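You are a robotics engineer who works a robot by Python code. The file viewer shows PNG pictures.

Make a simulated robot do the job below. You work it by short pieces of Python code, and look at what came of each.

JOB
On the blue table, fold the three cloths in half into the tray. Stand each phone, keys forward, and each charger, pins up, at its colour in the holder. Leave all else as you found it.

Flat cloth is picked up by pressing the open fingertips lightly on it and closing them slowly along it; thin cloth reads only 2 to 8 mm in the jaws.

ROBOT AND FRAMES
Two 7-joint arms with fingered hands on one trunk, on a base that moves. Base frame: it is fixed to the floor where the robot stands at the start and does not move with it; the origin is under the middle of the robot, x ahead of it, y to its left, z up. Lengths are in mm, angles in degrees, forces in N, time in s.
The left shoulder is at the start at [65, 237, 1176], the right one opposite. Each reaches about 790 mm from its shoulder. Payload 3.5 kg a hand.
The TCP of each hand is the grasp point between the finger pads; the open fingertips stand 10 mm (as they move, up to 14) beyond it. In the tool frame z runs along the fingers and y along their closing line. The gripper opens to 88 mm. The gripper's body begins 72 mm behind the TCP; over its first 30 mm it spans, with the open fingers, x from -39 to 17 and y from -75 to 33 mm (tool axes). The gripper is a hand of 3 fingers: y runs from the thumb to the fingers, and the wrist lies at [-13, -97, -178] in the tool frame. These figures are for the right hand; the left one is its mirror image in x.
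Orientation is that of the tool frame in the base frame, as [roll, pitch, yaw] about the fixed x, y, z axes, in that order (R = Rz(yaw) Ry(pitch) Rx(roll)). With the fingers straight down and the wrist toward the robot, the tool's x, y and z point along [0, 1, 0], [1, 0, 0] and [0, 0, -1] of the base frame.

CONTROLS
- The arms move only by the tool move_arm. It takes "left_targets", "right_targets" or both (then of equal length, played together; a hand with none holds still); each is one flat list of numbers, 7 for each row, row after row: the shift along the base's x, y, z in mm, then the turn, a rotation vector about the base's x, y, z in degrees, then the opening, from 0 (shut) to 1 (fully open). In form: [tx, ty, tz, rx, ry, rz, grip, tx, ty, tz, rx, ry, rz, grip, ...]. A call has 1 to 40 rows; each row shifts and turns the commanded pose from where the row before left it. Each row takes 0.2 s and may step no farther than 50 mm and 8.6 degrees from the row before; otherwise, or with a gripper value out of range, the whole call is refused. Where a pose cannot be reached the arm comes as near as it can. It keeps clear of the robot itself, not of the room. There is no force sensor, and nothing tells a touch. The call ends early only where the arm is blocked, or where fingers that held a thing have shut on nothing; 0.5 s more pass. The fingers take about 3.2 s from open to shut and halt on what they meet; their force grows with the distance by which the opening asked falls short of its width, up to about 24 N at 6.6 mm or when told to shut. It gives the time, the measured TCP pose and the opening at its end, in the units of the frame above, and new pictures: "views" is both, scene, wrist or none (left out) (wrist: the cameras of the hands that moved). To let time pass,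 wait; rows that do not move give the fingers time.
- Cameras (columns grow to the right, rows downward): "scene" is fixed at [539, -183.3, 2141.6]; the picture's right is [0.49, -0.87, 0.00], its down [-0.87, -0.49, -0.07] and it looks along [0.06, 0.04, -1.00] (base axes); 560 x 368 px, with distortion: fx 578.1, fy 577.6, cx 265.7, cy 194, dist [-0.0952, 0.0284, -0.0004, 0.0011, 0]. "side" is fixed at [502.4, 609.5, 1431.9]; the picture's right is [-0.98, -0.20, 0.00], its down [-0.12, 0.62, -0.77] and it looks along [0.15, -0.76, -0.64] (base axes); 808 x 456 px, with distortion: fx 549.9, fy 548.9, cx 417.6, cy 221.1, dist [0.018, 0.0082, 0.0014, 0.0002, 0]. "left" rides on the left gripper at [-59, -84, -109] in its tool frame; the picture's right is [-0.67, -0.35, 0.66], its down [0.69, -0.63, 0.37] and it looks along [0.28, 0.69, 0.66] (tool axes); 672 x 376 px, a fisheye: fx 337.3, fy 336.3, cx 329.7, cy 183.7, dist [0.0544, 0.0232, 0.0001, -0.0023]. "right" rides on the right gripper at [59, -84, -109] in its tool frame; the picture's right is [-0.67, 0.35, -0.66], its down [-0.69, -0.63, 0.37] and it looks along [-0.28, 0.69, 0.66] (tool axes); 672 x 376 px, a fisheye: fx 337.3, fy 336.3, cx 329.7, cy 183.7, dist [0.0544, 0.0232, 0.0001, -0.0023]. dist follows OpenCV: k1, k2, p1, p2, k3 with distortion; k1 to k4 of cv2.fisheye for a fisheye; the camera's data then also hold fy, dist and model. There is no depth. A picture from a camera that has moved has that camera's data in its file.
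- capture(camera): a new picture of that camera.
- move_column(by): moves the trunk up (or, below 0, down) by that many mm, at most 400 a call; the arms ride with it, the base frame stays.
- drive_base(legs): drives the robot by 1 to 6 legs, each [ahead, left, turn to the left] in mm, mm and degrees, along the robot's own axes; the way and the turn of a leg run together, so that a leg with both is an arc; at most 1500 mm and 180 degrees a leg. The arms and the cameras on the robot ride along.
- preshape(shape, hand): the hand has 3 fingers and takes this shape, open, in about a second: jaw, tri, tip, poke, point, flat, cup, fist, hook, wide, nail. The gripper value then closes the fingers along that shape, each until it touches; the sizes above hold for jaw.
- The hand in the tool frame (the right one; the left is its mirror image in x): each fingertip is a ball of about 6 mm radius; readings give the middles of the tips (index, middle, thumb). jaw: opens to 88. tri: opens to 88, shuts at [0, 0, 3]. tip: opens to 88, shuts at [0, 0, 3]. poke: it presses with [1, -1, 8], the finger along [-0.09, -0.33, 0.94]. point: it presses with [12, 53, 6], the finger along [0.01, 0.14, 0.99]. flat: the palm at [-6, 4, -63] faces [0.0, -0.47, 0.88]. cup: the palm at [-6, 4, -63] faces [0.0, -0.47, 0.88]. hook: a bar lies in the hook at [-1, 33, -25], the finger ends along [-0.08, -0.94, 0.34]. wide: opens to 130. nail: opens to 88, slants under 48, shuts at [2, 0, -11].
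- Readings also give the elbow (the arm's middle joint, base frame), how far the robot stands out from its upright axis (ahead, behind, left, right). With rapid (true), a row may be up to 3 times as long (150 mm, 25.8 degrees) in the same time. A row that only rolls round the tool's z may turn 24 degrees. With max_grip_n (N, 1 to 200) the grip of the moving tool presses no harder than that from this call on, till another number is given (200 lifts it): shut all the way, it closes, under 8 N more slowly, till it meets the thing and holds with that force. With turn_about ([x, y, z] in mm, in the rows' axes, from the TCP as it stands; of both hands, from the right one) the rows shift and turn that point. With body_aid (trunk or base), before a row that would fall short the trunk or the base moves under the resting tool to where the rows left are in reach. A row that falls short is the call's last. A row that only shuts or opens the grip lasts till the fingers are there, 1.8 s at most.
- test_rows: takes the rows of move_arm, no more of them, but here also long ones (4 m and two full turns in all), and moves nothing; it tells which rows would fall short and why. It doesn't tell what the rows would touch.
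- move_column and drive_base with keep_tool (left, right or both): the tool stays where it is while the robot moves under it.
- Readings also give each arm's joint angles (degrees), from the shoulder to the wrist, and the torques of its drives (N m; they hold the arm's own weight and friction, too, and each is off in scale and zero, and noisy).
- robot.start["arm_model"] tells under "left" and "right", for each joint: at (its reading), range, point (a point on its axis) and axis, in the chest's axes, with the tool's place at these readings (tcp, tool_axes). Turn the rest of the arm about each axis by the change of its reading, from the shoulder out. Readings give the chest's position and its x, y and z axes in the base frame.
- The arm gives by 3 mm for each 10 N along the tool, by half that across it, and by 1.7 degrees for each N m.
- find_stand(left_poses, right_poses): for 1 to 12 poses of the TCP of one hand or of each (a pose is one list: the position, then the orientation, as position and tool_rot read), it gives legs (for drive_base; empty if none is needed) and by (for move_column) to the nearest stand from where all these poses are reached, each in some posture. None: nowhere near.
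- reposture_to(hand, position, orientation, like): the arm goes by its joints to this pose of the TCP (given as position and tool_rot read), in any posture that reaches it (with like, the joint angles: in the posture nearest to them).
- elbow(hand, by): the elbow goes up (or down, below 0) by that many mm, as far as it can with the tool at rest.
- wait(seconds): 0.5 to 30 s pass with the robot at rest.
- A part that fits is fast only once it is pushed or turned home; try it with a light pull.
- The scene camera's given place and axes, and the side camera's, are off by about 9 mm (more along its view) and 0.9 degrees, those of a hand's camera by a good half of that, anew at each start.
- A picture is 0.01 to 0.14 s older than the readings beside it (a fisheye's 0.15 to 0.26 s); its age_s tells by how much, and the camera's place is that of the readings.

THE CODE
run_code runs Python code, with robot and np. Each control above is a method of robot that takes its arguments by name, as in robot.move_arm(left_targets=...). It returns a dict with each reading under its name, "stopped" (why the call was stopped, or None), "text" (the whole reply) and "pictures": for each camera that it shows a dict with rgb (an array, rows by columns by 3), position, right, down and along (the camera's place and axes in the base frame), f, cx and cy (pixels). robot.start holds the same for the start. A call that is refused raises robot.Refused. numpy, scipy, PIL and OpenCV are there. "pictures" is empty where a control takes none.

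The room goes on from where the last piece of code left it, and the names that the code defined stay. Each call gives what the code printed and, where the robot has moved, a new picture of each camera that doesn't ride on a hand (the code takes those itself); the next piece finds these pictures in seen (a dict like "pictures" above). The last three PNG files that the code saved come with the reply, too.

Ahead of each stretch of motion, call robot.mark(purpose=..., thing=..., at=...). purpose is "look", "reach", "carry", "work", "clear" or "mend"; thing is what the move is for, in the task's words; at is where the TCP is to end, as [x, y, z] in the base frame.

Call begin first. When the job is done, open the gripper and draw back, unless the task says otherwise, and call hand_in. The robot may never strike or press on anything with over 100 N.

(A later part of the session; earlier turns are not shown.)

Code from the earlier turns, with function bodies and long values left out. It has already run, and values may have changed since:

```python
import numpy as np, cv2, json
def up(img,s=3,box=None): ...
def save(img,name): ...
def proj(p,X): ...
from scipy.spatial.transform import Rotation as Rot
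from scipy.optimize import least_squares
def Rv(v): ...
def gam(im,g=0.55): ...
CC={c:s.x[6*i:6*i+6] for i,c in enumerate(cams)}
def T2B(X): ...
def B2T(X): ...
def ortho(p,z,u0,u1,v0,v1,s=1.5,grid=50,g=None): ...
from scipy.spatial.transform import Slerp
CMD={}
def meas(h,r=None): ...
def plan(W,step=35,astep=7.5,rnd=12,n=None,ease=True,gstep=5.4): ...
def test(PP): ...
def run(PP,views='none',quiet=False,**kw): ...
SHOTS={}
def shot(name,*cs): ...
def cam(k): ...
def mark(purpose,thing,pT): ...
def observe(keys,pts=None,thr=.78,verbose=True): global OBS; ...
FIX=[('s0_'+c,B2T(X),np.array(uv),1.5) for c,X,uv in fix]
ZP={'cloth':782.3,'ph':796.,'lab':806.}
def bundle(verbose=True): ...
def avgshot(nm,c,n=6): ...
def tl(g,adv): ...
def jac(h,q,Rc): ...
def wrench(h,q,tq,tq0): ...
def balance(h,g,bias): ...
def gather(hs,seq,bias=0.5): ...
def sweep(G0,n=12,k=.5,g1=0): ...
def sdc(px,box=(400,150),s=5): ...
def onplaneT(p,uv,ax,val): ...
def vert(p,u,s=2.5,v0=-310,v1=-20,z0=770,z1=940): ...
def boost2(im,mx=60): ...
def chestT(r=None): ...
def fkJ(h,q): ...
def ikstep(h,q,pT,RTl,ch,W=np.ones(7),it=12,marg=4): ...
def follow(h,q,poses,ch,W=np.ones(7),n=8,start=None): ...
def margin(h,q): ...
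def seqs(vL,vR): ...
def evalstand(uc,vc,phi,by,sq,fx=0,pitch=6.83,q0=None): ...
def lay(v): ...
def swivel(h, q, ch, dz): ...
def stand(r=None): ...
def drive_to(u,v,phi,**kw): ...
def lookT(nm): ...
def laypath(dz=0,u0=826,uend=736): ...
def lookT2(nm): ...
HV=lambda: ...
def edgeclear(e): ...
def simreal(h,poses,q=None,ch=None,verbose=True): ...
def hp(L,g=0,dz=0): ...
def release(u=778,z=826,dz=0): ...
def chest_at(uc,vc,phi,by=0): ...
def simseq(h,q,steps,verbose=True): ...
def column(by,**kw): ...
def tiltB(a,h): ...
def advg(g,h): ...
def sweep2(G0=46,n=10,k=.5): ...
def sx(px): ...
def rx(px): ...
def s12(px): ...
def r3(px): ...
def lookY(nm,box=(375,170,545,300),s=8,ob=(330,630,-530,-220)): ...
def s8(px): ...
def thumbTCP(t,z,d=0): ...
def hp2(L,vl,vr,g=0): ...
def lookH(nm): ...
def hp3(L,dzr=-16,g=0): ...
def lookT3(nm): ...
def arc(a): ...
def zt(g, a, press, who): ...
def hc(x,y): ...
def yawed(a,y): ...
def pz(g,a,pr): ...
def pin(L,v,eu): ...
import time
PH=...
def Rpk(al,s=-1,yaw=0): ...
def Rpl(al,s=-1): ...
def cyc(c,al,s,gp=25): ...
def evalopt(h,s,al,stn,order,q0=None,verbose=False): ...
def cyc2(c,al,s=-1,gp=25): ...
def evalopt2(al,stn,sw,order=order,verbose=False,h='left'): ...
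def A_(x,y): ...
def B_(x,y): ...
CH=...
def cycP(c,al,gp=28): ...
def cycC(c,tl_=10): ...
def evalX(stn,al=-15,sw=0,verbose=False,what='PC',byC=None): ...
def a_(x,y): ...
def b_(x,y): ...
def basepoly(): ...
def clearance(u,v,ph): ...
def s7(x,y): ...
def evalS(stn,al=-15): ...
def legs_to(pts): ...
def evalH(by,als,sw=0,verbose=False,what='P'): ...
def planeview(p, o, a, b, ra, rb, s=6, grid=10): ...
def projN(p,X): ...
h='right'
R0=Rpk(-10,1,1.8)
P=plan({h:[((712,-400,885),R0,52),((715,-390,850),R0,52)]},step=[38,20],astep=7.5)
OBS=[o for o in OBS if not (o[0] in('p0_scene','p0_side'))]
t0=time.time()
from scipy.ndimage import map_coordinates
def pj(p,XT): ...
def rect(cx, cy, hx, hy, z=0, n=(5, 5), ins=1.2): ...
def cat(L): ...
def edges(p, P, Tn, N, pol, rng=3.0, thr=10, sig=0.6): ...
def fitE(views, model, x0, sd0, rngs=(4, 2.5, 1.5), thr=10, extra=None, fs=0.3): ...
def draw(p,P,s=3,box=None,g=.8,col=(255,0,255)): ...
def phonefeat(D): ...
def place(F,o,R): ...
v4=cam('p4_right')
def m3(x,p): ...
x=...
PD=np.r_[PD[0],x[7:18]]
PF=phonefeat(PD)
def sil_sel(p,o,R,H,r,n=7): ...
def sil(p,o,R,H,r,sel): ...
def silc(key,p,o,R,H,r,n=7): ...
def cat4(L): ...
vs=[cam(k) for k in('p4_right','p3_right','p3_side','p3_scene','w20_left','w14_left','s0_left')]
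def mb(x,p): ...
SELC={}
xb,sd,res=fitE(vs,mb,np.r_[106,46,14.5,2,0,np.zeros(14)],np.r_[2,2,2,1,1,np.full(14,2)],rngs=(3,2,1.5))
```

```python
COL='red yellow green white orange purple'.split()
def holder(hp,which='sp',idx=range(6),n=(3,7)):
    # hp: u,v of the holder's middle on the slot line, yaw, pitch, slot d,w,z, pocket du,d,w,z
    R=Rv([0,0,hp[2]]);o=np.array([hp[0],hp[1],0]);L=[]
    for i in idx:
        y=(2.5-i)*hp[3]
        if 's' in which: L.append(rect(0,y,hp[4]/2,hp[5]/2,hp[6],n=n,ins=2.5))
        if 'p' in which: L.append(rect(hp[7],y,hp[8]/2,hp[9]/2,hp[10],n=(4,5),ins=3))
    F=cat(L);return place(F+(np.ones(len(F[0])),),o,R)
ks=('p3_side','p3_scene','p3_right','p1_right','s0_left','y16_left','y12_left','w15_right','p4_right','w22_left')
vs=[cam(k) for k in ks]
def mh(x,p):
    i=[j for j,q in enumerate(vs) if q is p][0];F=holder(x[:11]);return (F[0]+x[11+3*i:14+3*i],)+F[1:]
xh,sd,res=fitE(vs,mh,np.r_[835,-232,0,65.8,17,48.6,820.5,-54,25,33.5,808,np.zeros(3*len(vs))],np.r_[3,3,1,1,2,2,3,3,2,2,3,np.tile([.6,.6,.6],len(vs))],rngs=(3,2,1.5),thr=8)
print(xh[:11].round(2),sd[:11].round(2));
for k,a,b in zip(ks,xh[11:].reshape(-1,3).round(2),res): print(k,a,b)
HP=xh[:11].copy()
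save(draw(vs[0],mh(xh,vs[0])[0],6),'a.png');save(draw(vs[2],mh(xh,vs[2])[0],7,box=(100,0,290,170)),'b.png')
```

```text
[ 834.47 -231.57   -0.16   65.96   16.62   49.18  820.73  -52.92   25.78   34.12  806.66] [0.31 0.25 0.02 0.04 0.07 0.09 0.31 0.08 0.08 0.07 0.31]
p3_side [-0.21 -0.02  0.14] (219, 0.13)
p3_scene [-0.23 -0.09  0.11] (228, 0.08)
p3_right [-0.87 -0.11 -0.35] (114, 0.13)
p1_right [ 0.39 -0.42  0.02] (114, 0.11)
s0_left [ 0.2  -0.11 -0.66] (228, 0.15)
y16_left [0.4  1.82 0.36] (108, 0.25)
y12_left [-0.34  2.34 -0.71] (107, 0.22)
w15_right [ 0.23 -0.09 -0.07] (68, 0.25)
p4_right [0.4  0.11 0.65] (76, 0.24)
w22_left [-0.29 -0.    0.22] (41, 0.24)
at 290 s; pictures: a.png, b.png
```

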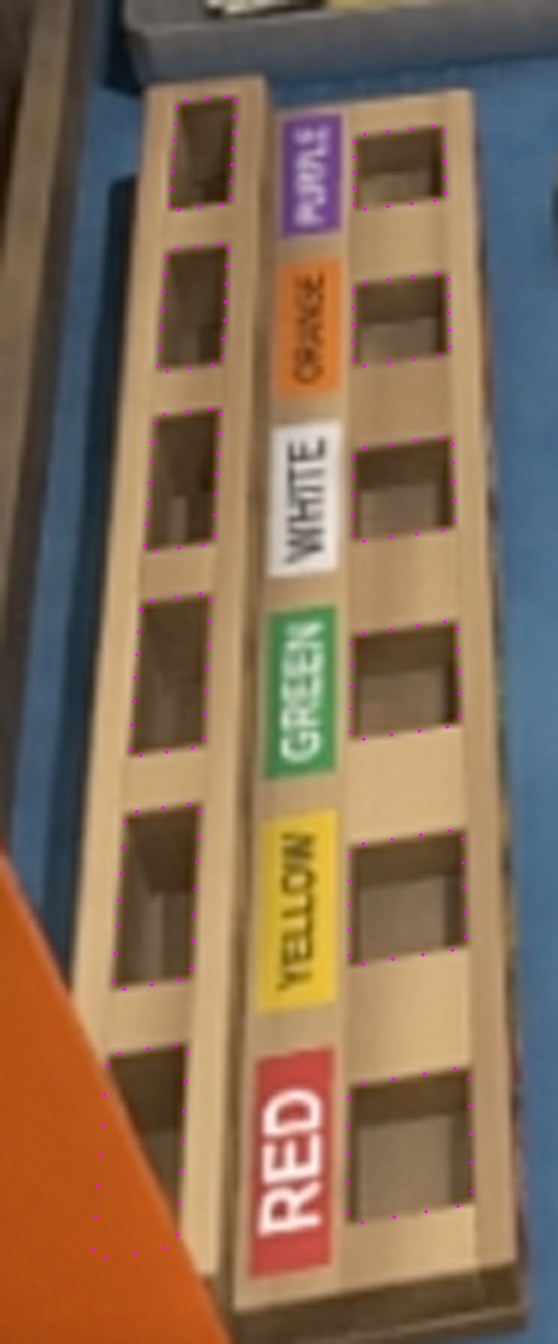

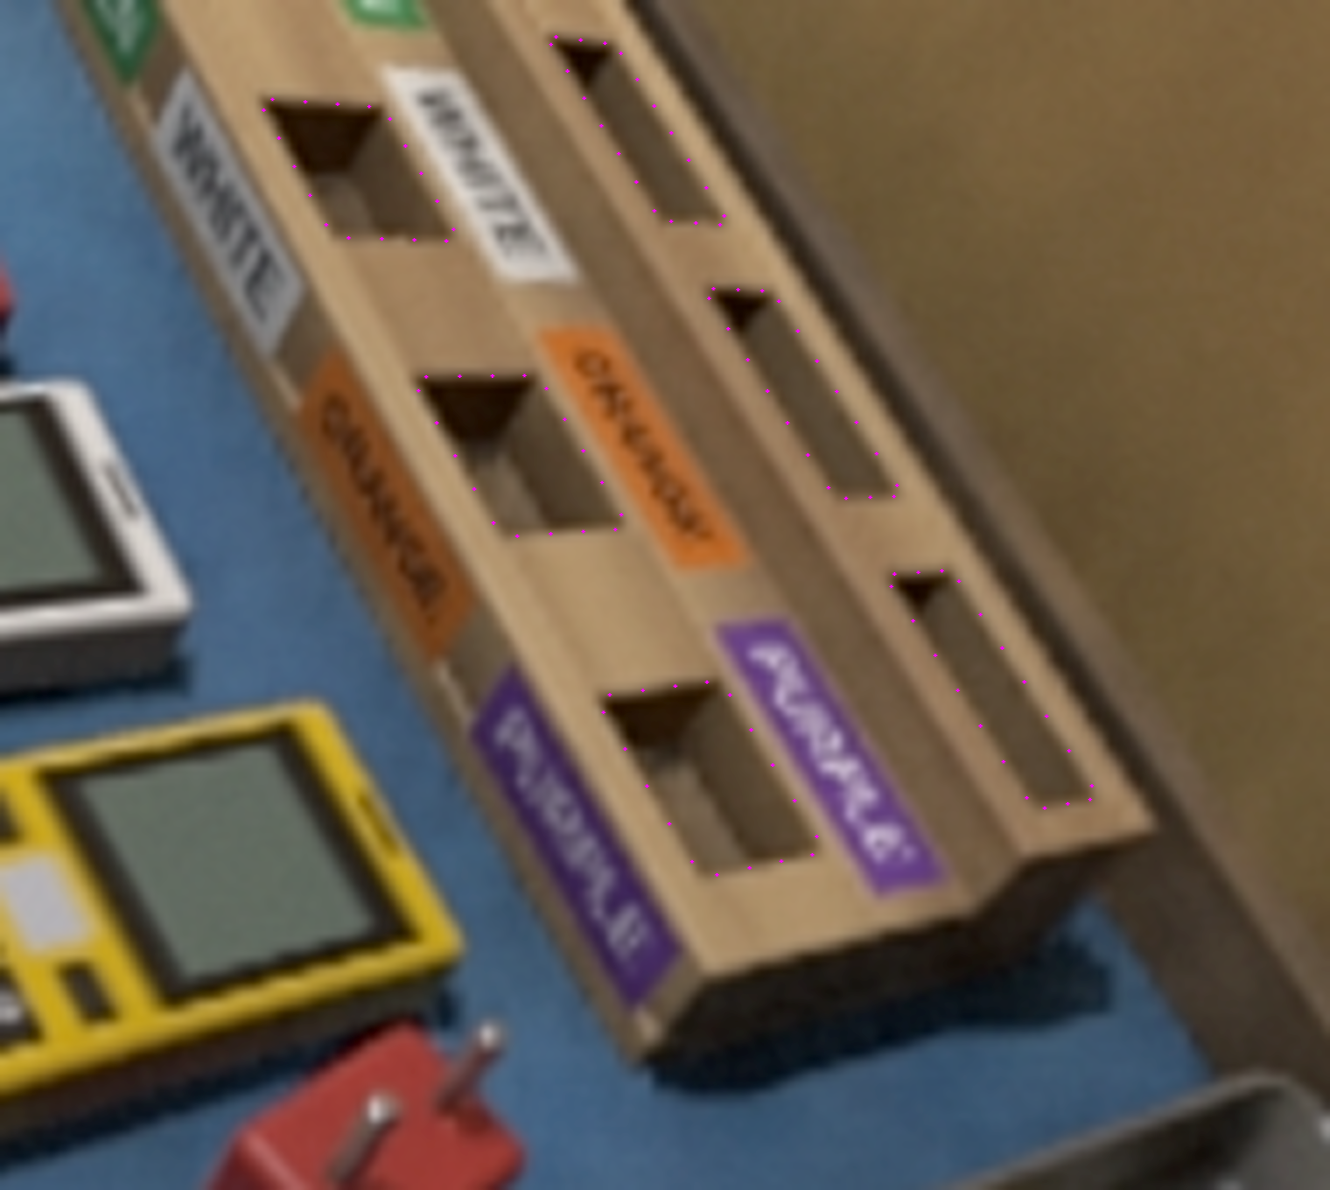

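```python
PHH=np.array([53.2,23.0,7.1]);PHC=np.array([0,0,-7.5])
def lin(h,p1,ks,g=None,R=None):
    p0,R0_,g0=CMD[h];return [(p0+(np.array(p1,float)-p0)*k,R0_ if R is None else R,g0 if g is None else g) for k in ks]
pg=np.array([717,-387.4,792.0])
L=lin(h,pg,(.1,.3,.52,.72,.87,.96,1),g=53)
r=run({h:L})
avgshot('p5','right',3);avgshot('p5','side',3)
save(gam(up(SHOTS['p5_right']['rgb'],2),.8),'a.png');save(gam(up(SHOTS['p5_side']['rgb'],9,(280,175,400,280)),.8),'b.png')
```

```text
right at [ 716.78 -386.23  792.1 ] err [-0.22  1.17  0.1 ] rot [ 0.1   0.1  -0.12] open 52.4 elbow [ 481.05 -459.21 1032.  ] q [30.6, 55.0, -1.9, 39.2, 125.3, -111.6, -54.8]
   tips [[5.0, 31.4, 3.3], [-10.7, 31.9, 3.4], [-0.2, -32.7, 3.7]] tq [7.79, 11.42, 2.86, 3.04, 0.23, 0.22, 0.08]
t 291.9 chest [  89.17 -144.18 1176.5 ] travel [-253.0, 202.0]
at 292 s; pictures: scene, side, a.png, b.png
```

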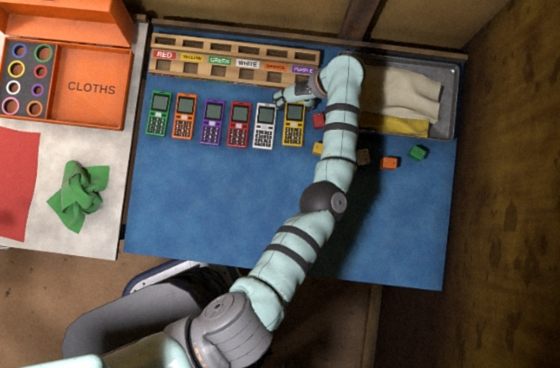

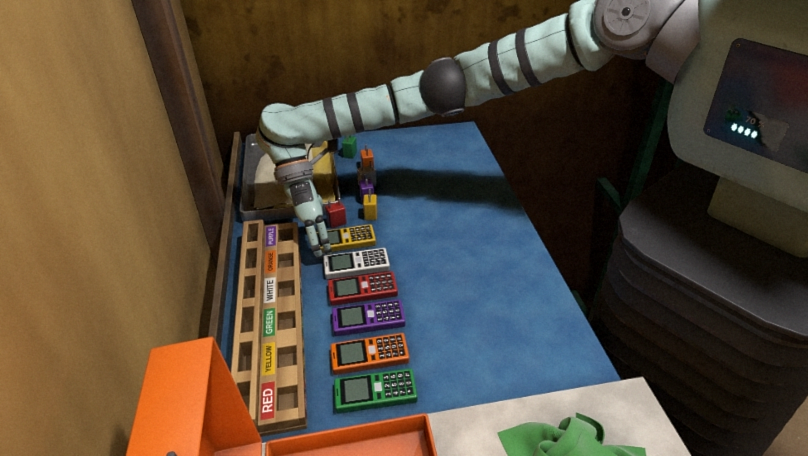

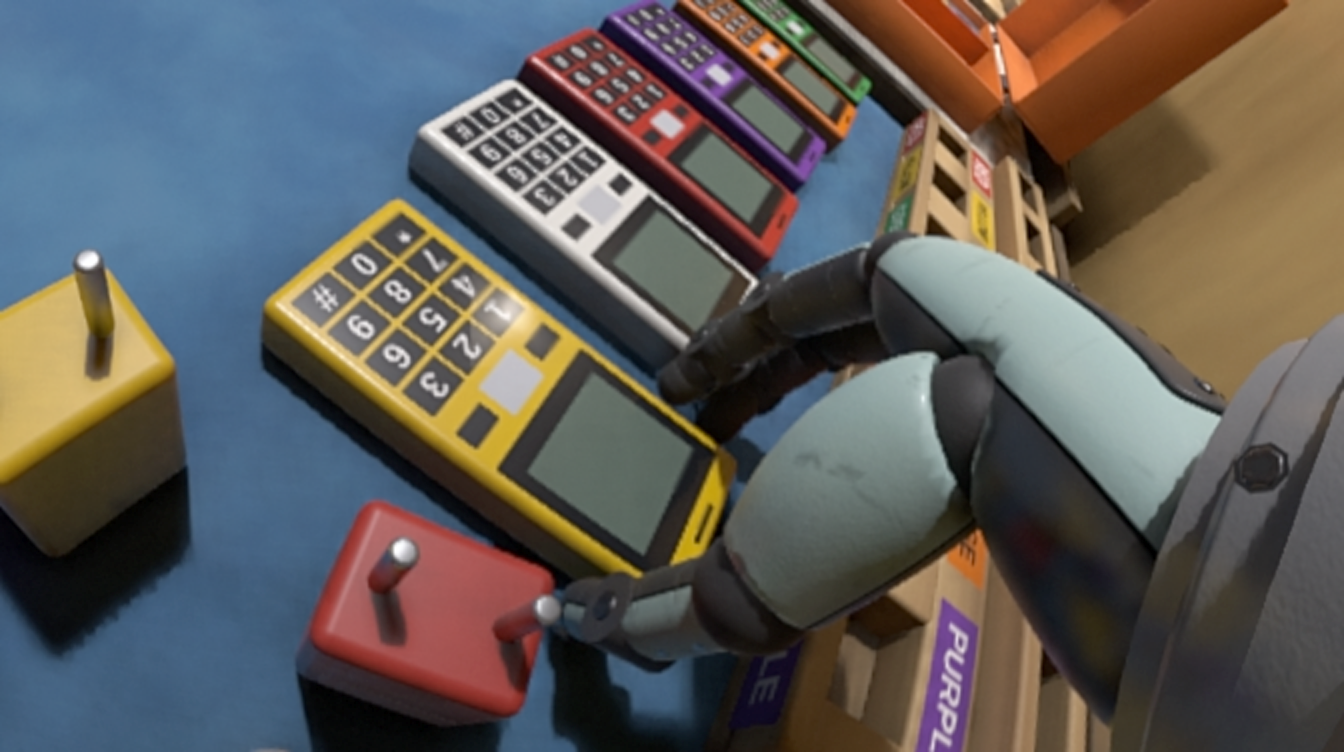

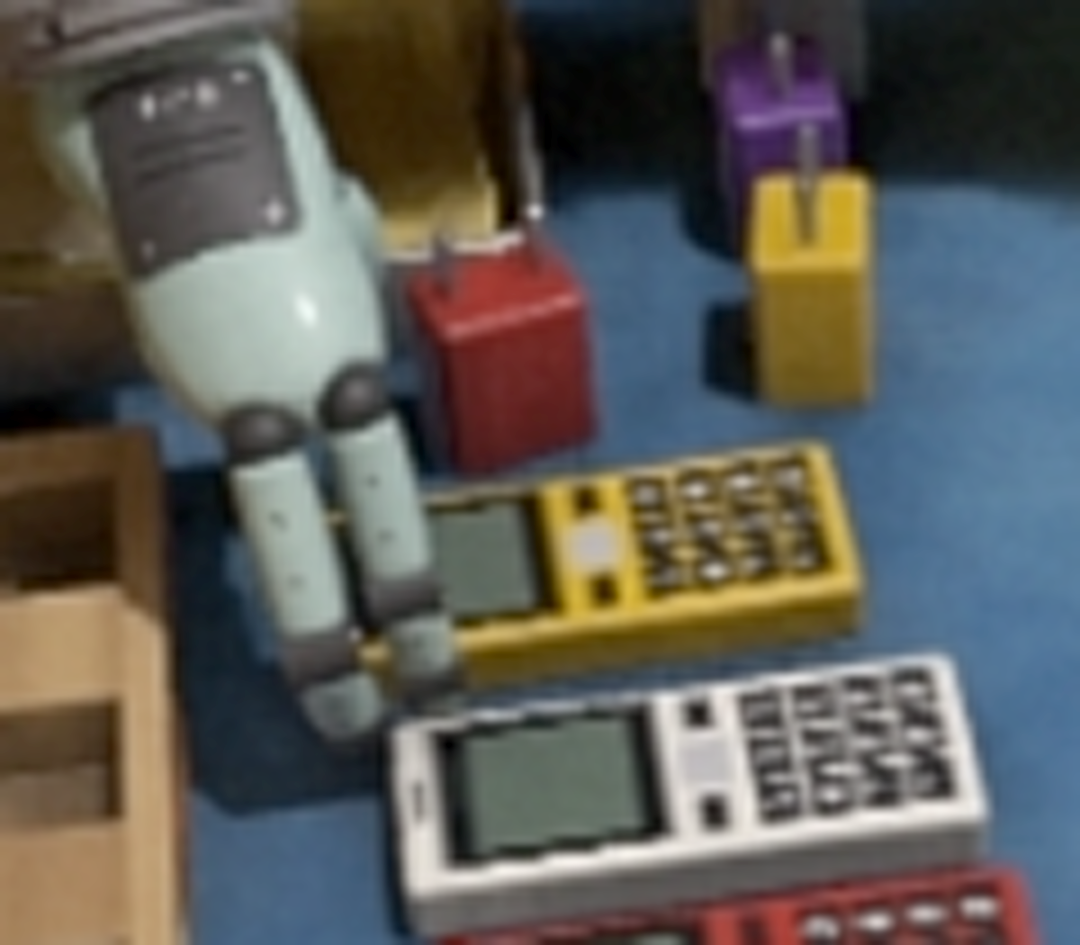

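```python
def fitphone(views,o0,R0_,sd=(4,4,4,4,4,4),rngs=(6,4,2.5,1.5),usesil=False):
    SELC.clear()
    def m(x,p):
        R=Rv(x[3:])@R0_;o=o0+x[:3];L=[place(PF,o,R)]
        if usesil: L.append(silc('ph',p,o+R@PHC,R,PHH,1.8))
        return cat4(L)
    x,s,res=fitE(views,m,np.zeros(6),sd,rngs=rngs)
    return o0+x[:3],Rv(x[3:])@R0_,s,res,(lambda p:m(x,p)[0])
def rv(R): return np.degrees(Rot.from_matrix(R).as_rotvec())
o,R,s,res,m=fitphone([cam('p5_right')],np.array([681.5,-387.9,794.5]),Rv([0,0,1.86]));print('before',o,rv(R),s,res)
p_,R_=meas(h);inh0=(R_.T@(o-p_),R_.T@R)
r=run({h:[(CMD[h][0],CMD[h][1],36)]})
avgshot('p6','right',2)
o,R,s,res,m=fitphone([cam('p6_right')],o,R);print('closed',o,rv(R),s,res)
save(draw(cam('p6_right'),m(cam('p6_right')),4),'a.png')
```

```text
before [ 681.61 -388.26  791.91] [ 0.08 -0.17  1.84] [0.02 0.07 0.09 0.13 0.11 0.08] [(106, 0.08)]
right at [ 716.41 -386.83  792.  ] err [-0.59  0.57  0.  ] rot [-0.   0.1 -0.1] open 37.8 elbow [ 480.66 -460.13 1032.  ] q [30.4, 55.1, -1.8, 39.5, 125.3, -111.5, -54.7]
   tips [[6.2, 26.5, 2.5], [-9.1, 26.7, 2.8], [0.4, -27.4, 3.3]] tq [8.31, 11.5, 3.0, 2.93, 0.32, 0.0, 0.09]
t 293.2 chest [  89.21 -144.09 1176.5 ] travel [-253.0, 202.0]
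closed [ 681.41 -388.32  794.67] [ 0.05 -0.13  2.06] [0.02 0.07 0.09 0.12 0.1  0.08] [(105, 0.08)]
at 293 s; pictures: scene, side, a.png
```

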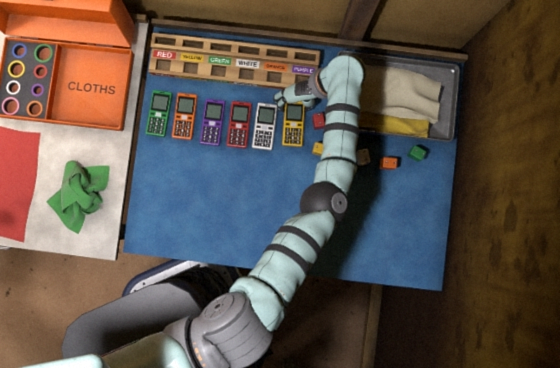

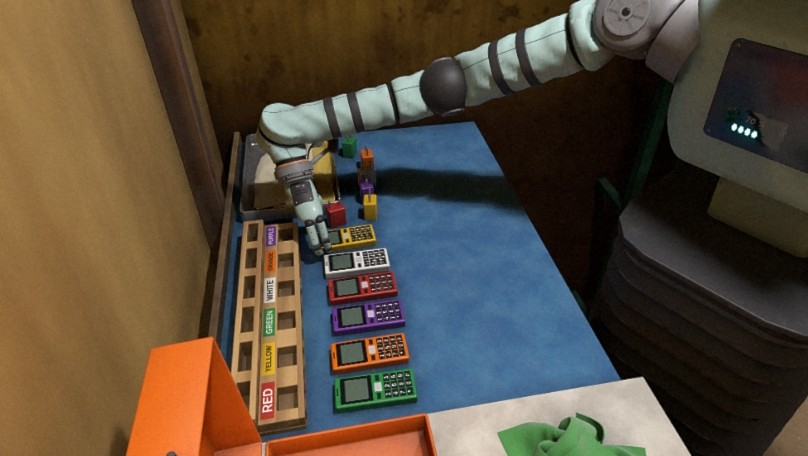

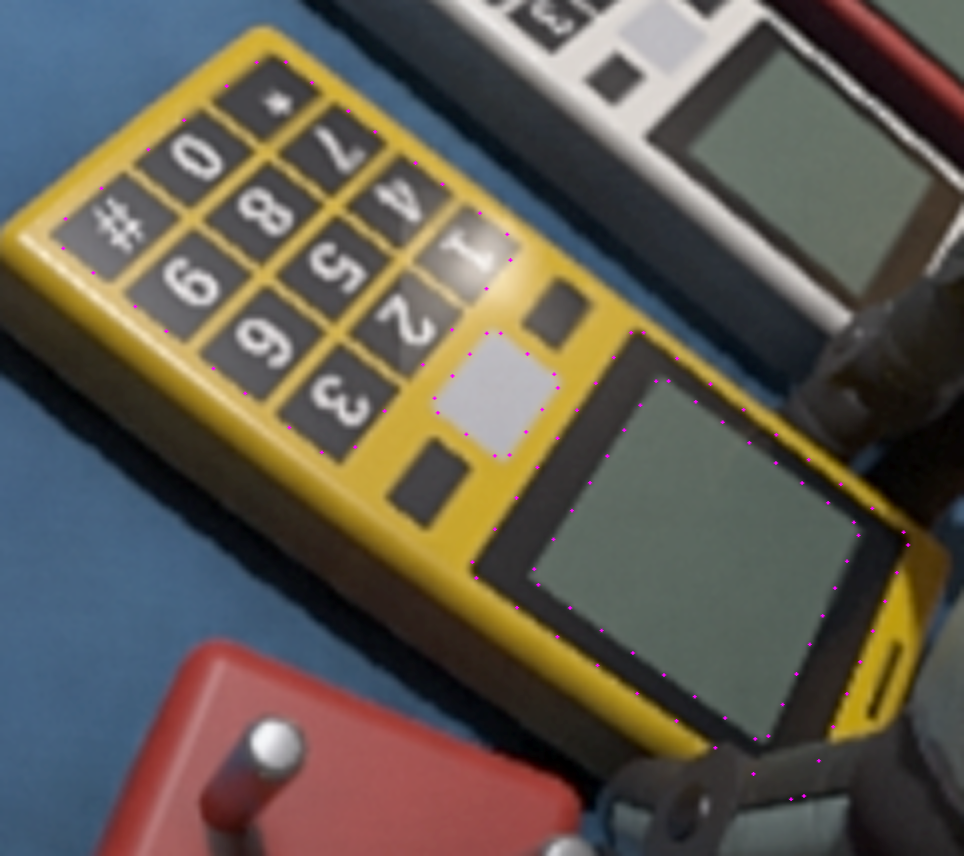

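```python
mark('carry','yellow phone',(833,-132,875))
p0=CMD[h][0];L=[(p0+[0,0,dz],CMD[h][1],30) for dz in (1,5,14,28,44,56,62)]
r=run({h:L})
shot('p7a','right');time.sleep(.4);shot('p7','right')
p_,R_=meas(h)
for k in('p7a_right','p7_right'):
    o1,R1,s,res,m=fitphone([cam(k)],o+[0,0,62],R);print(k,SHOTS[k].get('age_s'),o1,rv(R1),res,'in hand',R_.T@(o1-p_))
p6_=cam('p6_right');save(gam(up(SHOTS['p7_right']['rgb'],2),.8),'a.png');print(R_.T@(o+[0,0,62]-p_))
```

```text
right at [ 716.61 -387.13  854.7 ] err [-0.39  0.27  0.7 ] rot [-0.1  -0.   -0.08] open 35.6 elbow [ 473.16 -488.43 1051.  ] q [26.8, 61.2, -0.7, 52.1, 133.3, -115.9, -42.6]
   tips [[5.7, 25.4, 3.7], [-9.1, 26.7, 2.8], [0.4, -27.4, 3.3]] tq [7.79, 12.16, 4.23, 2.42, 0.49, 0.17, 0.06]
t 295.1 chest [  89.22 -144.31 1176.5 ] travel [-253.0, 202.0]
p7a_right 0.208 [ 681.12 -388.99  855.36] [-0.17 -3.08  1.78] [(105, 0.08)] in hand [35.11 -0.79  5.52]
p7_right 0.208 [ 681.12 -388.99  855.37] [-0.18 -3.07  1.79] [(105, 0.09)] in hand [35.11 -0.79  5.52]
[35.03 -0.14  4.18]
at 295 s; pictures: scene, side, a.png
```

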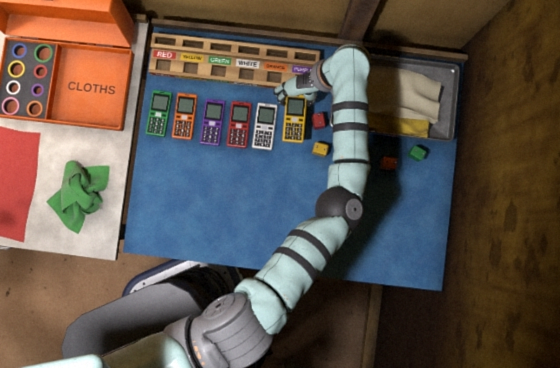

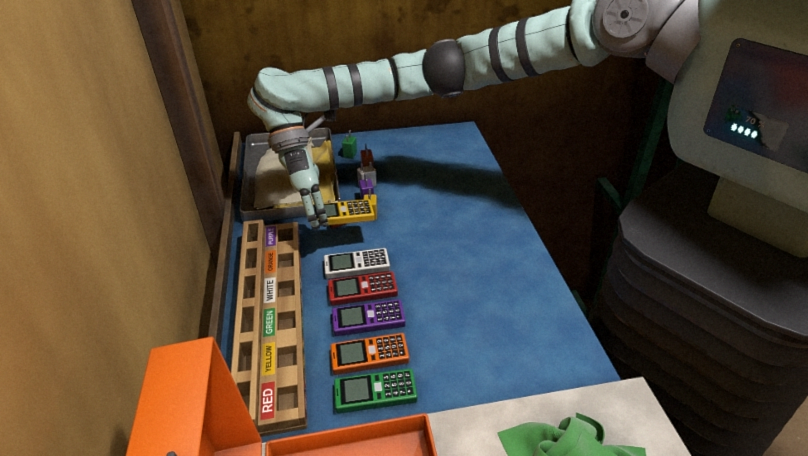

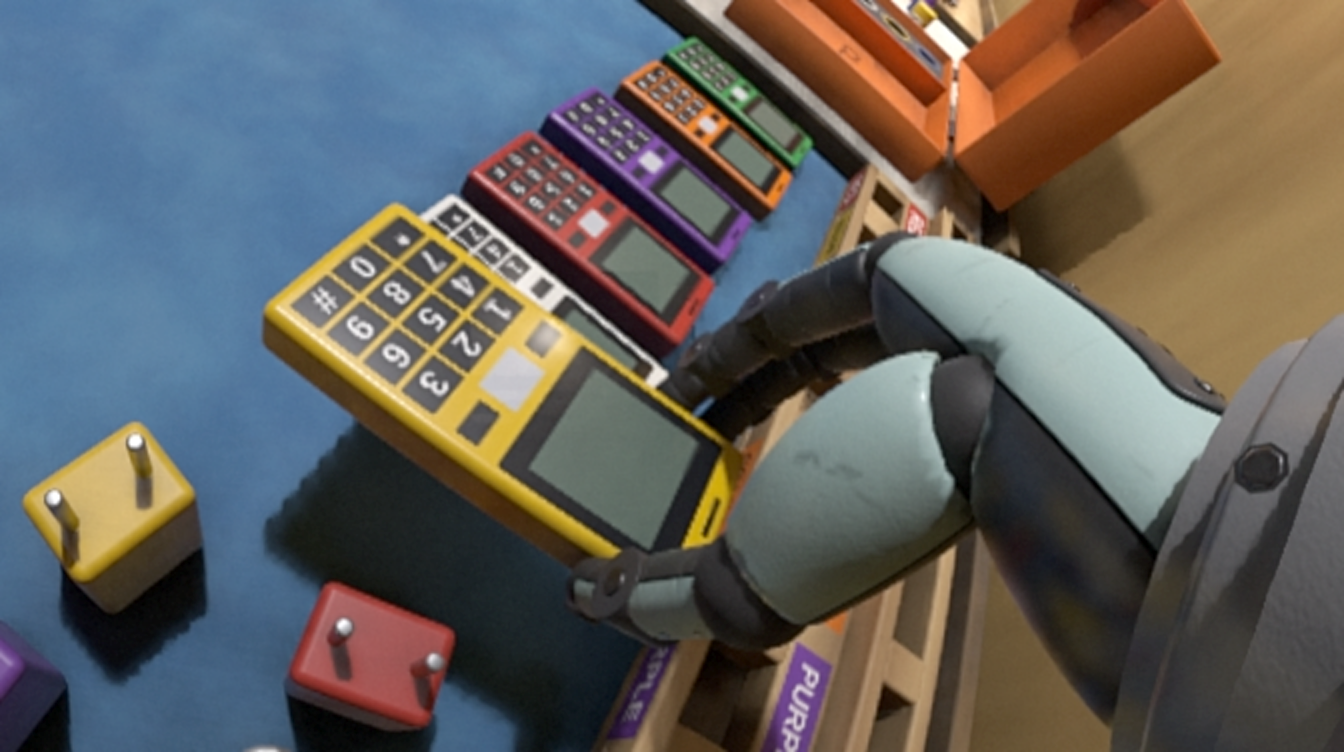

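```python
INH=(R_.T@(o1-p_),R_.T@R1)
def slot(c,hp=None):
    hp=HP if hp is None else hp;return np.array([hp[0],hp[1],hp[6]])+Rv([0,0,hp[2]])@[0,(2.5-COL.index(c))*hp[3],0]
def pocket(c,hp=None):
    hp=HP if hp is None else hp;return np.array([hp[0],hp[1],hp[10]])+Rv([0,0,hp[2]])@[hp[7],(2.5-COL.index(c))*hp[3],0]
BOT=np.array([-53.2,0,-7.5])
def toolfor(bot,Rph,inh=None):
    ip,iR=inh or INH;Rt=Rph@iR.T;return np.array(bot)-Rph@BOT-Rt@ip,Rt
def RUP(): return Rv([0,0,HP[2]])@Rv([0,-90,0])
STAND={};LYING={c:np.array(PH[c])+[6,0] for c in PH};CHG=dict(CH)
def boxes(skip=None):
    B=[('front',(759,818),(-430,-34),807),('back',(818,852),(-430,-34),821),('tray',(676,862),(-762,-472),812),('table',(330,890),(-780,-20),780),('box',(610,805),(3,300),833),('lid',(803,900),(5,300),1025),('rail',(875,930),(-780,0),810)]
    B+=[(c,(u-53,u+53),(v-24,v+24),795) for c,(u,v) in LYING.items() if c!=skip]
    B+=[('st_'+c,(826,843),(slot(c)[1]-24,slot(c)[1]+24),893) for c in STAND if c!=skip]
    B+=[('ch_'+c,(u-17,u+17),(v-17,v+17),838) for c,(u,v,g) in CHG.items() if 'ch_'+c!=skip]
    return B
def dist(P,skip=None):
    best=(1e9,'')
    for n,(u0,u1),(v0,v1),z in boxes(skip):
        d=np.linalg.norm(np.c_[np.maximum(np.maximum(u0-P[:,0],P[:,0]-u1),0),np.maximum(np.maximum(v0-P[:,1],P[:,1]-v1),0),np.maximum(P[:,2]-z,0)],axis=1).min()
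        if d<best[0]: best=(d,n)
    return round(best[0]),best[1]
PCOR=np.array([[a*53.2,b*23,-7.5+c*7.2] for a in np.linspace(-1,1,9) for b in(-1,-.5,0,.5,1) for c in(-1,1)])
def check(L,skip=None,held=True,every=1):
    o=simreal(h,L,verbose=False)
    for (p,R,g),(q,e,Pp) in list(zip(L,o))[::-1][::every][::-1]:
        ph=dist((PCOR@INH[1].T+INH[0])@R.T+p,skip) if held else ''
        print(np.round(p),'e',round(e),'d',round(np.linalg.norm(Pp[5]-Pp[1])),'m',round(margin(h,q)),'el',Pp[3].round(),'obj',ph,'cam',dist((p+R@[59,-84,-109])[None],skip),'wrist',dist(Pp[5][None],skip))
def carrypath(c,hover=7):
    pt,Rt=toolfor(slot(c)+[0,0,hover],RUP());p0,R0_,g=CMD[h]
    Rm=Slerp([0,1],Rot.from_matrix([R0_,Rt]))
    W=[((.5*p0[0]+.5*(pt[0]-45),.5*(p0[1]+pt[1]),pt[2]-8),Rm(.5).as_matrix(),g),(pt+[-42,0,10],Rm(.96).as_matrix(),g),(pt,Rt,g)]
    return plan({h:W},step=[36,36,18],astep=7.5)
P=carrypath('yellow');check(P[h],'yellow');test(P)
```

```text
[ 719. -379.  858.] e 0 d 547 m 34 el [ 470. -490. 1046.] obj (25, 'ch_red') cam (135, 'ch_red') wrist (201, 'ch_red')
[ 724. -359.  866.] e 0 d 525 m 40 el [ 457. -498. 1035.] obj (40, 'white') cam (138, 'ch_red') wrist (209, 'ch_red')
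[ 730. -337.  875.] e 0 d 502 m 48 el [ 446. -500. 1022.] obj (38, 'white') cam (139, 'ch_red') wrist (216, 'ch_red')
[ 736. -315.  885.] e 0 d 480 m 56 el [ 437. -497. 1007.] obj (38, 'white') cam (142, 'ch_red') wrist (223, 'ch_red')
[ 742. -293.  894.] e 0 d 459 m 55 el [ 429. -489.  991.] obj (38, 'red') cam (147, 'ch_red') wrist (229, 'ch_red')
[ 748. -271.  903.] e 0 d 441 m 50 el [ 422. -476.  975.] obj (39, 'red') cam (153, 'ch_red') wrist (235, 'ch_red')
[ 754. -248.  910.] e 0 d 427 m 46 el [ 415. -458.  956.] obj (39, 'red') cam (159, 'ch_red') wrist (237, 'ch_red')
[ 761. -224.  913.] e 0 d 418 m 43 el [ 406. -434.  938.] obj (38, 'purple') cam (155, 'white') wrist (239, 'ch_red')
[ 768. -201.  917.] e 0 d 413 m 42 el [ 397. -408.  922.] obj (30, 'front') cam (143, 'red') wrist (241, 'ch_red')
[ 775. -177.  920.] e 0 d 414 m 42 el [ 387. -383.  910.] obj (25, 'front') cam (130, 'red') wrist (227, 'red')
[ 782. -153.  923.] e 0 d 419 m 42 el [ 379. -362.  903.] obj (27, 'front') cam (117, 'red') wrist (210, 'red')
[ 792. -136.  925.] e 0 d 431 m 40 el [ 379. -350.  901.] obj (25, 'back') cam (106, 'purple') wrist (195, 'red')
[ 808. -132.  922.] e 0 d 447 m 41 el [ 389. -350.  907.] obj (12, 'back') cam (98, 'purple') wrist (185, 'purple')
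[ 823. -132.  918.] e 0 d 463 m 44 el [ 401. -354.  914.] obj (8, 'back') cam (91, 'purple') wrist (177, 'purple')
[ 830. -132.  916.] e 0 d 469 m 45 el [ 407. -356.  917.] obj (7, 'back') cam (88, 'purple') wrist (174, 'purple')
TEST 15 rows: ['every row is in reach']
at 295 s; pictures: scene, side
```

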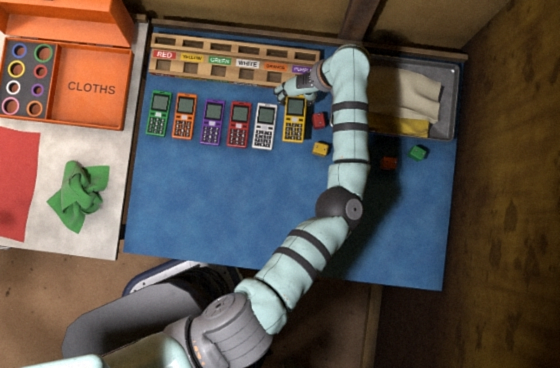

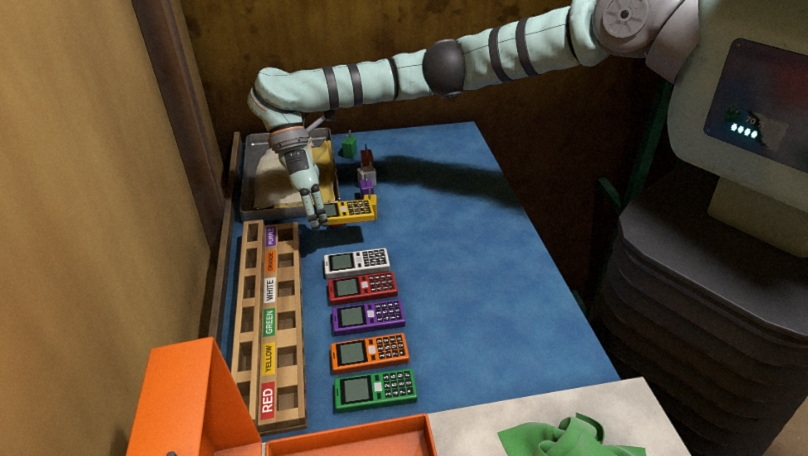

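```python
P[h].append(P[h][-1])
r=run(P)
avgshot('p8','right',3);avgshot('p8','side',6);avgshot('p8','scene',6)
def fitholder(view,which='sp',idx=range(6),sd=(2,2,1.5,.3,.3,.3),thr=8,mask=None):
    c0=np.array([HP[0]-25,HP[1],815])
    F0=holder(HP,which,idx)
    if mask is not None: k=mask(F0[0]);F0=tuple(a[k] for a in F0)
    def m(x,p):
        R=Rv(x[3:]);return (F0[0]-c0)@R.T+c0+x[:3],F0[1],F0[2],F0[3]
    x,s,res=fitE([view],m,np.zeros(6),sd,rngs=(4,2.5,1.5),thr=thr)
    return x,s,res,(lambda P:(P-c0)@Rv(x[3:]).T+c0+x[:3]),m(x,view)[0]
def hidden(view,P,o,R,H=PHH+2,c=PHC):
    # which points lie behind the held box
    C=B2T(view['position']);a=R.T@(C-o)-c;b=(P-o)@R-c;d=b-a;d[np.abs(d)<1e-9]=1e-9
    t1=(-H-a)/d;t2=(H-a)/d;return np.minimum(t1,t2).max(1)<np.minimum(np.maximum(t1,t2).min(1),1)
p_,R_=meas(h);vw=cam('p8_right')
o,R,s,res,m=fitphone([vw],p_+R_@INH[0],R_@INH[1]);print('phone foot',o+R@BOT,'turn',rv(R@RUP().T),s,res)
x,s,res,f,PP_=fitholder(vw,idx=range(0,4),mask=lambda P:~hidden(vw,P,o,R));print('holder',x,s,res,'slot',f(slot('yellow')))
save(draw(vw,np.vstack([PP_,m(vw)]),2,box=(0,0,672,376)),'a.png')
for k,sc_ in(('p8_side',9),('p8_scene',10)):
    v_=cam(k);SELC.clear();Q=silc('x',v_,o+R@PHC,R,PHH,1.8)[0]
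    save(draw(v_,np.vstack([Q,holder(HP,'s',[1])[0]]),sc_),k[3:]+'.png')
```

```text
right at [ 829.26 -131.07  917.6 ] err [-0.56  0.8   1.22] rot [0.14 0.13 0.31] open 35.6 elbow [ 419.61 -385.82  931.  ] q [23.3, 29.4, -0.3, 87.1, 40.9, -27.3, -79.1]
   tips [[6.0, 26.2, 3.7], [-9.1, 26.7, 2.8], [0.4, -27.4, 3.3]] tq [9.59, 6.05, 3.17, 5.77, 0.09, 0.65, 0.08]
t 298.4 chest [  88.88 -143.3  1176.7 ] travel [-253.0, 202.0]
phone foot [ 830.63 -132.57  828.36] turn [-0.46  2.44  0.28] [0.09 0.07 0.03 0.08 0.11 0.12] [(105, 0.1)]
holder [ 2.91 -1.48  1.44 -0.04  0.23  0.19] [0.38 0.18 0.22 0.07 0.14 0.14] [(53, 0.21)] slot [ 837.36 -134.03  822.  ]
at 298 s; pictures: scene, side, a.png, side.png, scene.png
```

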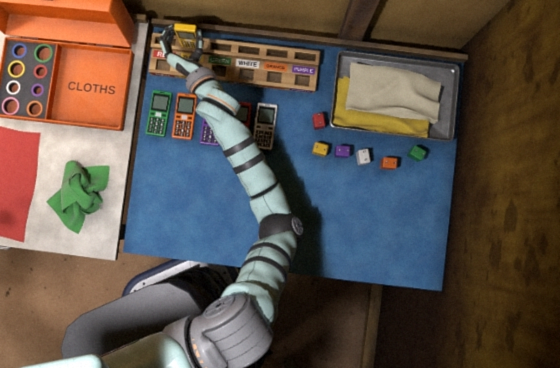

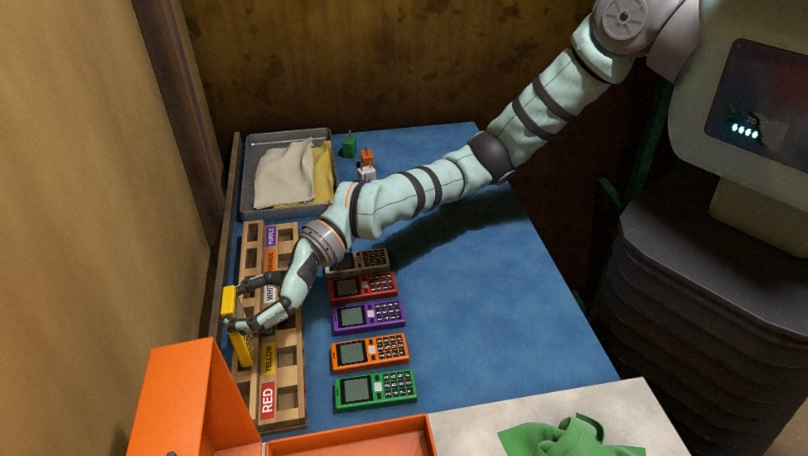

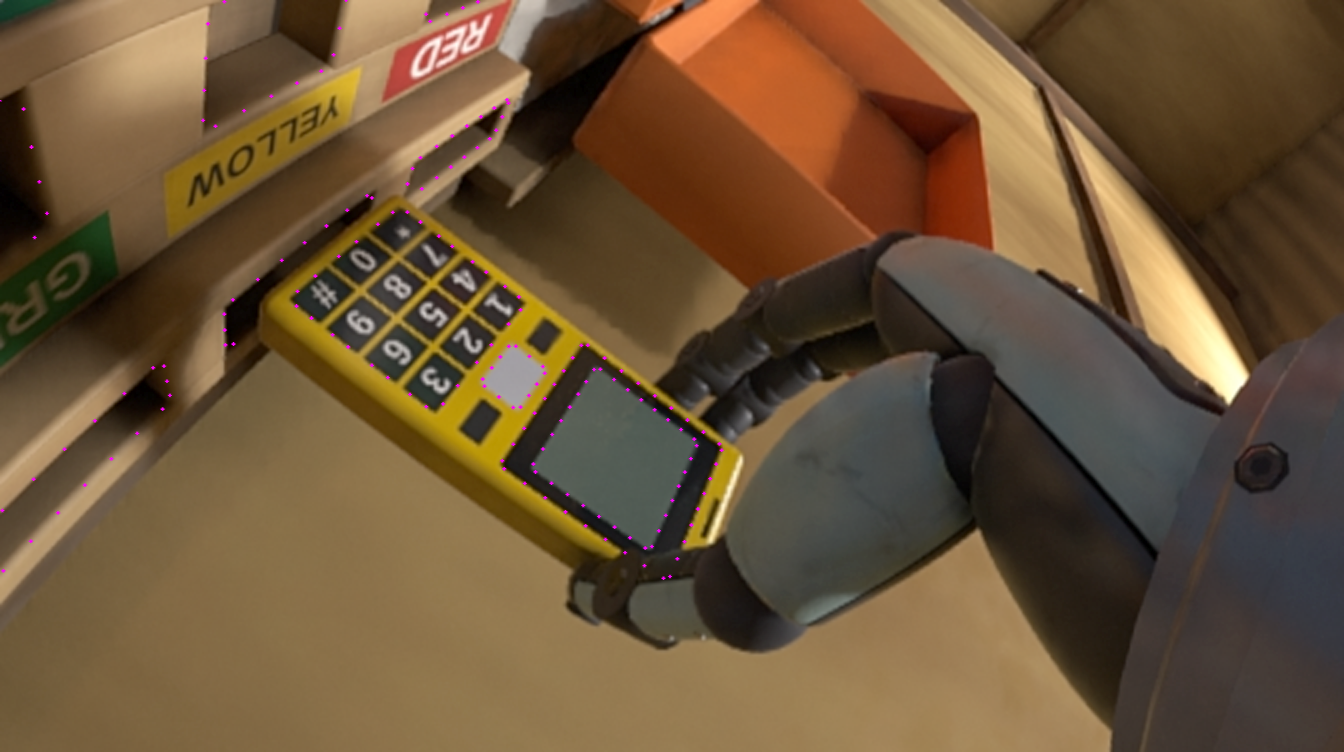

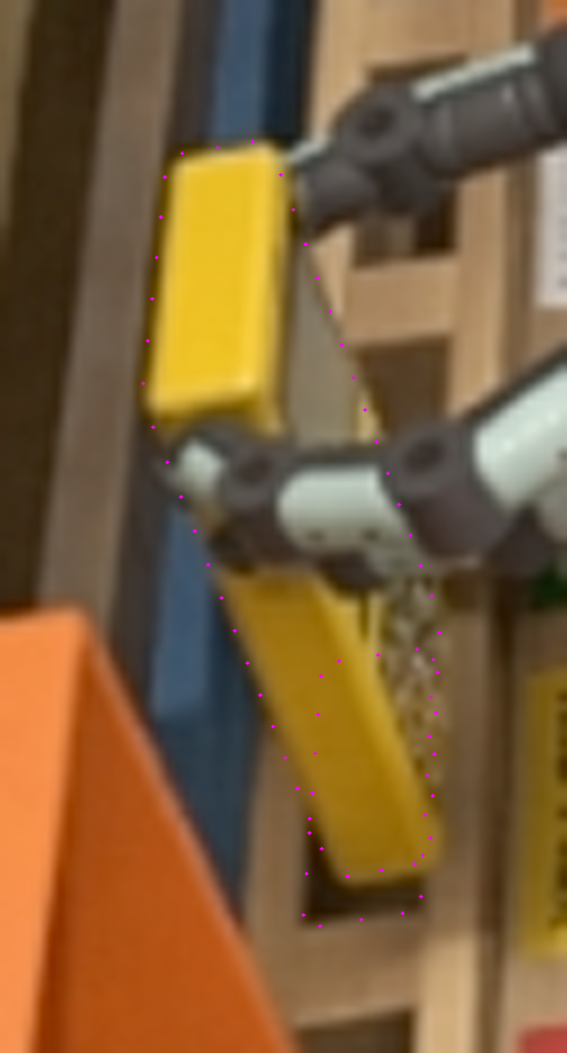

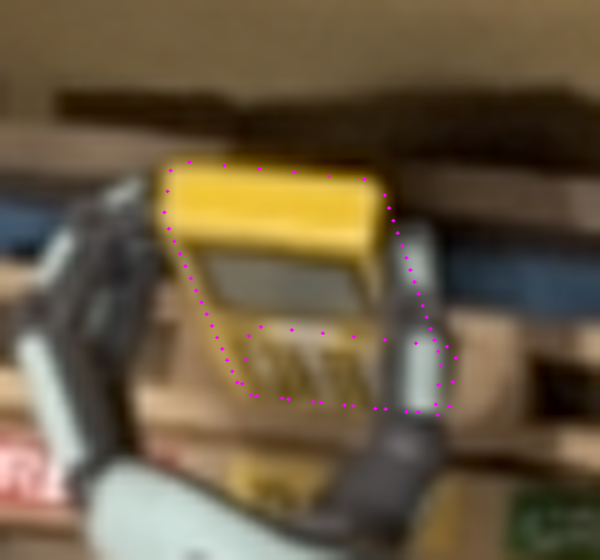

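```python
def holder2(hp,ex,idx=range(6),close=True):
    # ex: label du, half d, half w, z ; block front du, back du ; front edge du
    R=Rv([0,0,hp[2]]);o=np.array([hp[0],hp[1],0]);L=[]
    for i in idx:
        y=(2.5-i)*hp[3]
        L+=[rect(0,y,hp[4]/2,hp[5]/2,hp[6],n=(4,9),ins=2),rect(hp[7],y,hp[8]/2,hp[9]/2,hp[10],n=(5,6),ins=2.5),rect(ex[0],y,ex[1],ex[2],ex[3],n=(4,9),ins=2)]
        ys=y+np.linspace(-27,27,6)
        for du,z,s in((ex[4],hp[6],-1),(ex[5],hp[6],1),(ex[6],hp[10],-1)): L.append((np.c_[np.full(6,du),ys,np.full(6,z)],np.tile([0,1.,0],(6,1)),np.tile([s,0.,0],(6,1))))
    F=cat(L);return place(F+(np.zeros(len(F[0])),),o,R)
ks=('p3_side','p3_scene','p3_right','p1_right','s0_left','p4_right','p5_right','w22_left','p8_right')
vs=[cam(k) for k in ks]
HM=np.zeros((376,672),np.uint8);cv2.fillPoly(HM,[np.array([(325,190),(345,160),(375,135),(440,113),(470,113),(610,195),(640,168),(672,150),(672,376),(555,376),(530,310),(490,262),(400,318),(375,328),(335,336),(278,320),(278,285),(310,278),(360,265),(365,235),(345,225)],np.int32)],1);HM=HM>0
for k,p in zip(ks,vs):
    if k.endswith('right'): p['_m']=HM.copy()
hull=cv2.convexHull(pj(vw,(PCOR*[1.04,1.1,1])@R.T+o).astype(np.int32));mm=vs[-1]['_m'].astype(np.uint8);cv2.fillConvexPoly(mm,hull,1);vs[-1]['_m']=mm>0
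c0=np.array([810,-230,815.])
def mh2(x,p):
    i=[j for j,q in enumerate(vs) if q is p][0];F=holder2(x[:11],x[11:18]);d=x[18+6*i:24+6*i];c=B2T(p['position'])
    return ((F[0]-c)@Rv(d[3:]).T+c+d[:3],)+F[1:]
x0=np.r_[HP,-28,8.2,26.5,807.3,-16.7,16.7,-74,np.zeros(6*len(vs))];x0[-6:-3]=[2,-1.3,.7]
xh,sd,res=fitE(vs,mh2,x0,np.r_[1,1,.3,.3,1,1,1,1,1,1,1,np.full(7,1.5),np.concatenate([[.3,.3,.3,.02,.02,.02] if 's' in k[3:4] and k[1]=='3' else [1,1,1,.15,.15,.15] for k in ks])],rngs=(3,2,1.5),thr=7)
print(xh[:18].round(2),sd[:18].round(2));
for k,a,b in zip(ks,xh[18:].reshape(-1,6).round(2),res): print(k,a,b)
save(draw(vs[-1],mh2(xh,vs[-1])[0],4,box=(0,0,336,310)),'a.png')
```

```text
[ 834.36 -231.81   -0.18   65.96   16.57   48.99  820.74  -52.92   25.85   34.03  806.68  -27.71    9.22   27.    807.87  -16.86   17.23  -74.41] [0.29 0.27 0.02 0.03 0.06 0.09 0.36 0.07 0.06 0.07 0.36 0.06 0.03 0.04 0.37 0.06 0.06 0.08]
p3_side [-0.02 -0.06 -0.1  -0.    0.    0.01] (520, 0.15)
p3_scene [-0.03  0.01  0.06  0.    0.   -0.01] (537, 0.1)
p3_right [-1.09  0.08  0.28 -0.02  0.05 -0.04] (271, 0.13)
p1_right [ 0.1  -0.3   0.27  0.    0.01 -0.04] (275, 0.13)
s0_left [-0.09 -0.52 -0.35  0.14 -0.05 -0.05] (520, 0.12)
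p4_right [ 0.85  0.39  0.63 -0.05  0.    0.06] (128, 0.19)
p5_right [ 0.5  -0.22 -1.77 -0.06 -0.03  0.09] (231, 0.2)
w22_left [-0.24  0.29  0.13  0.04  0.04 -0.03] (122, 0.2)
p8_right [ 2.24 -0.7   1.27 -0.22 -0.17 -0.16] (140, 0.21)
at 298 s; pictures: a.png
```

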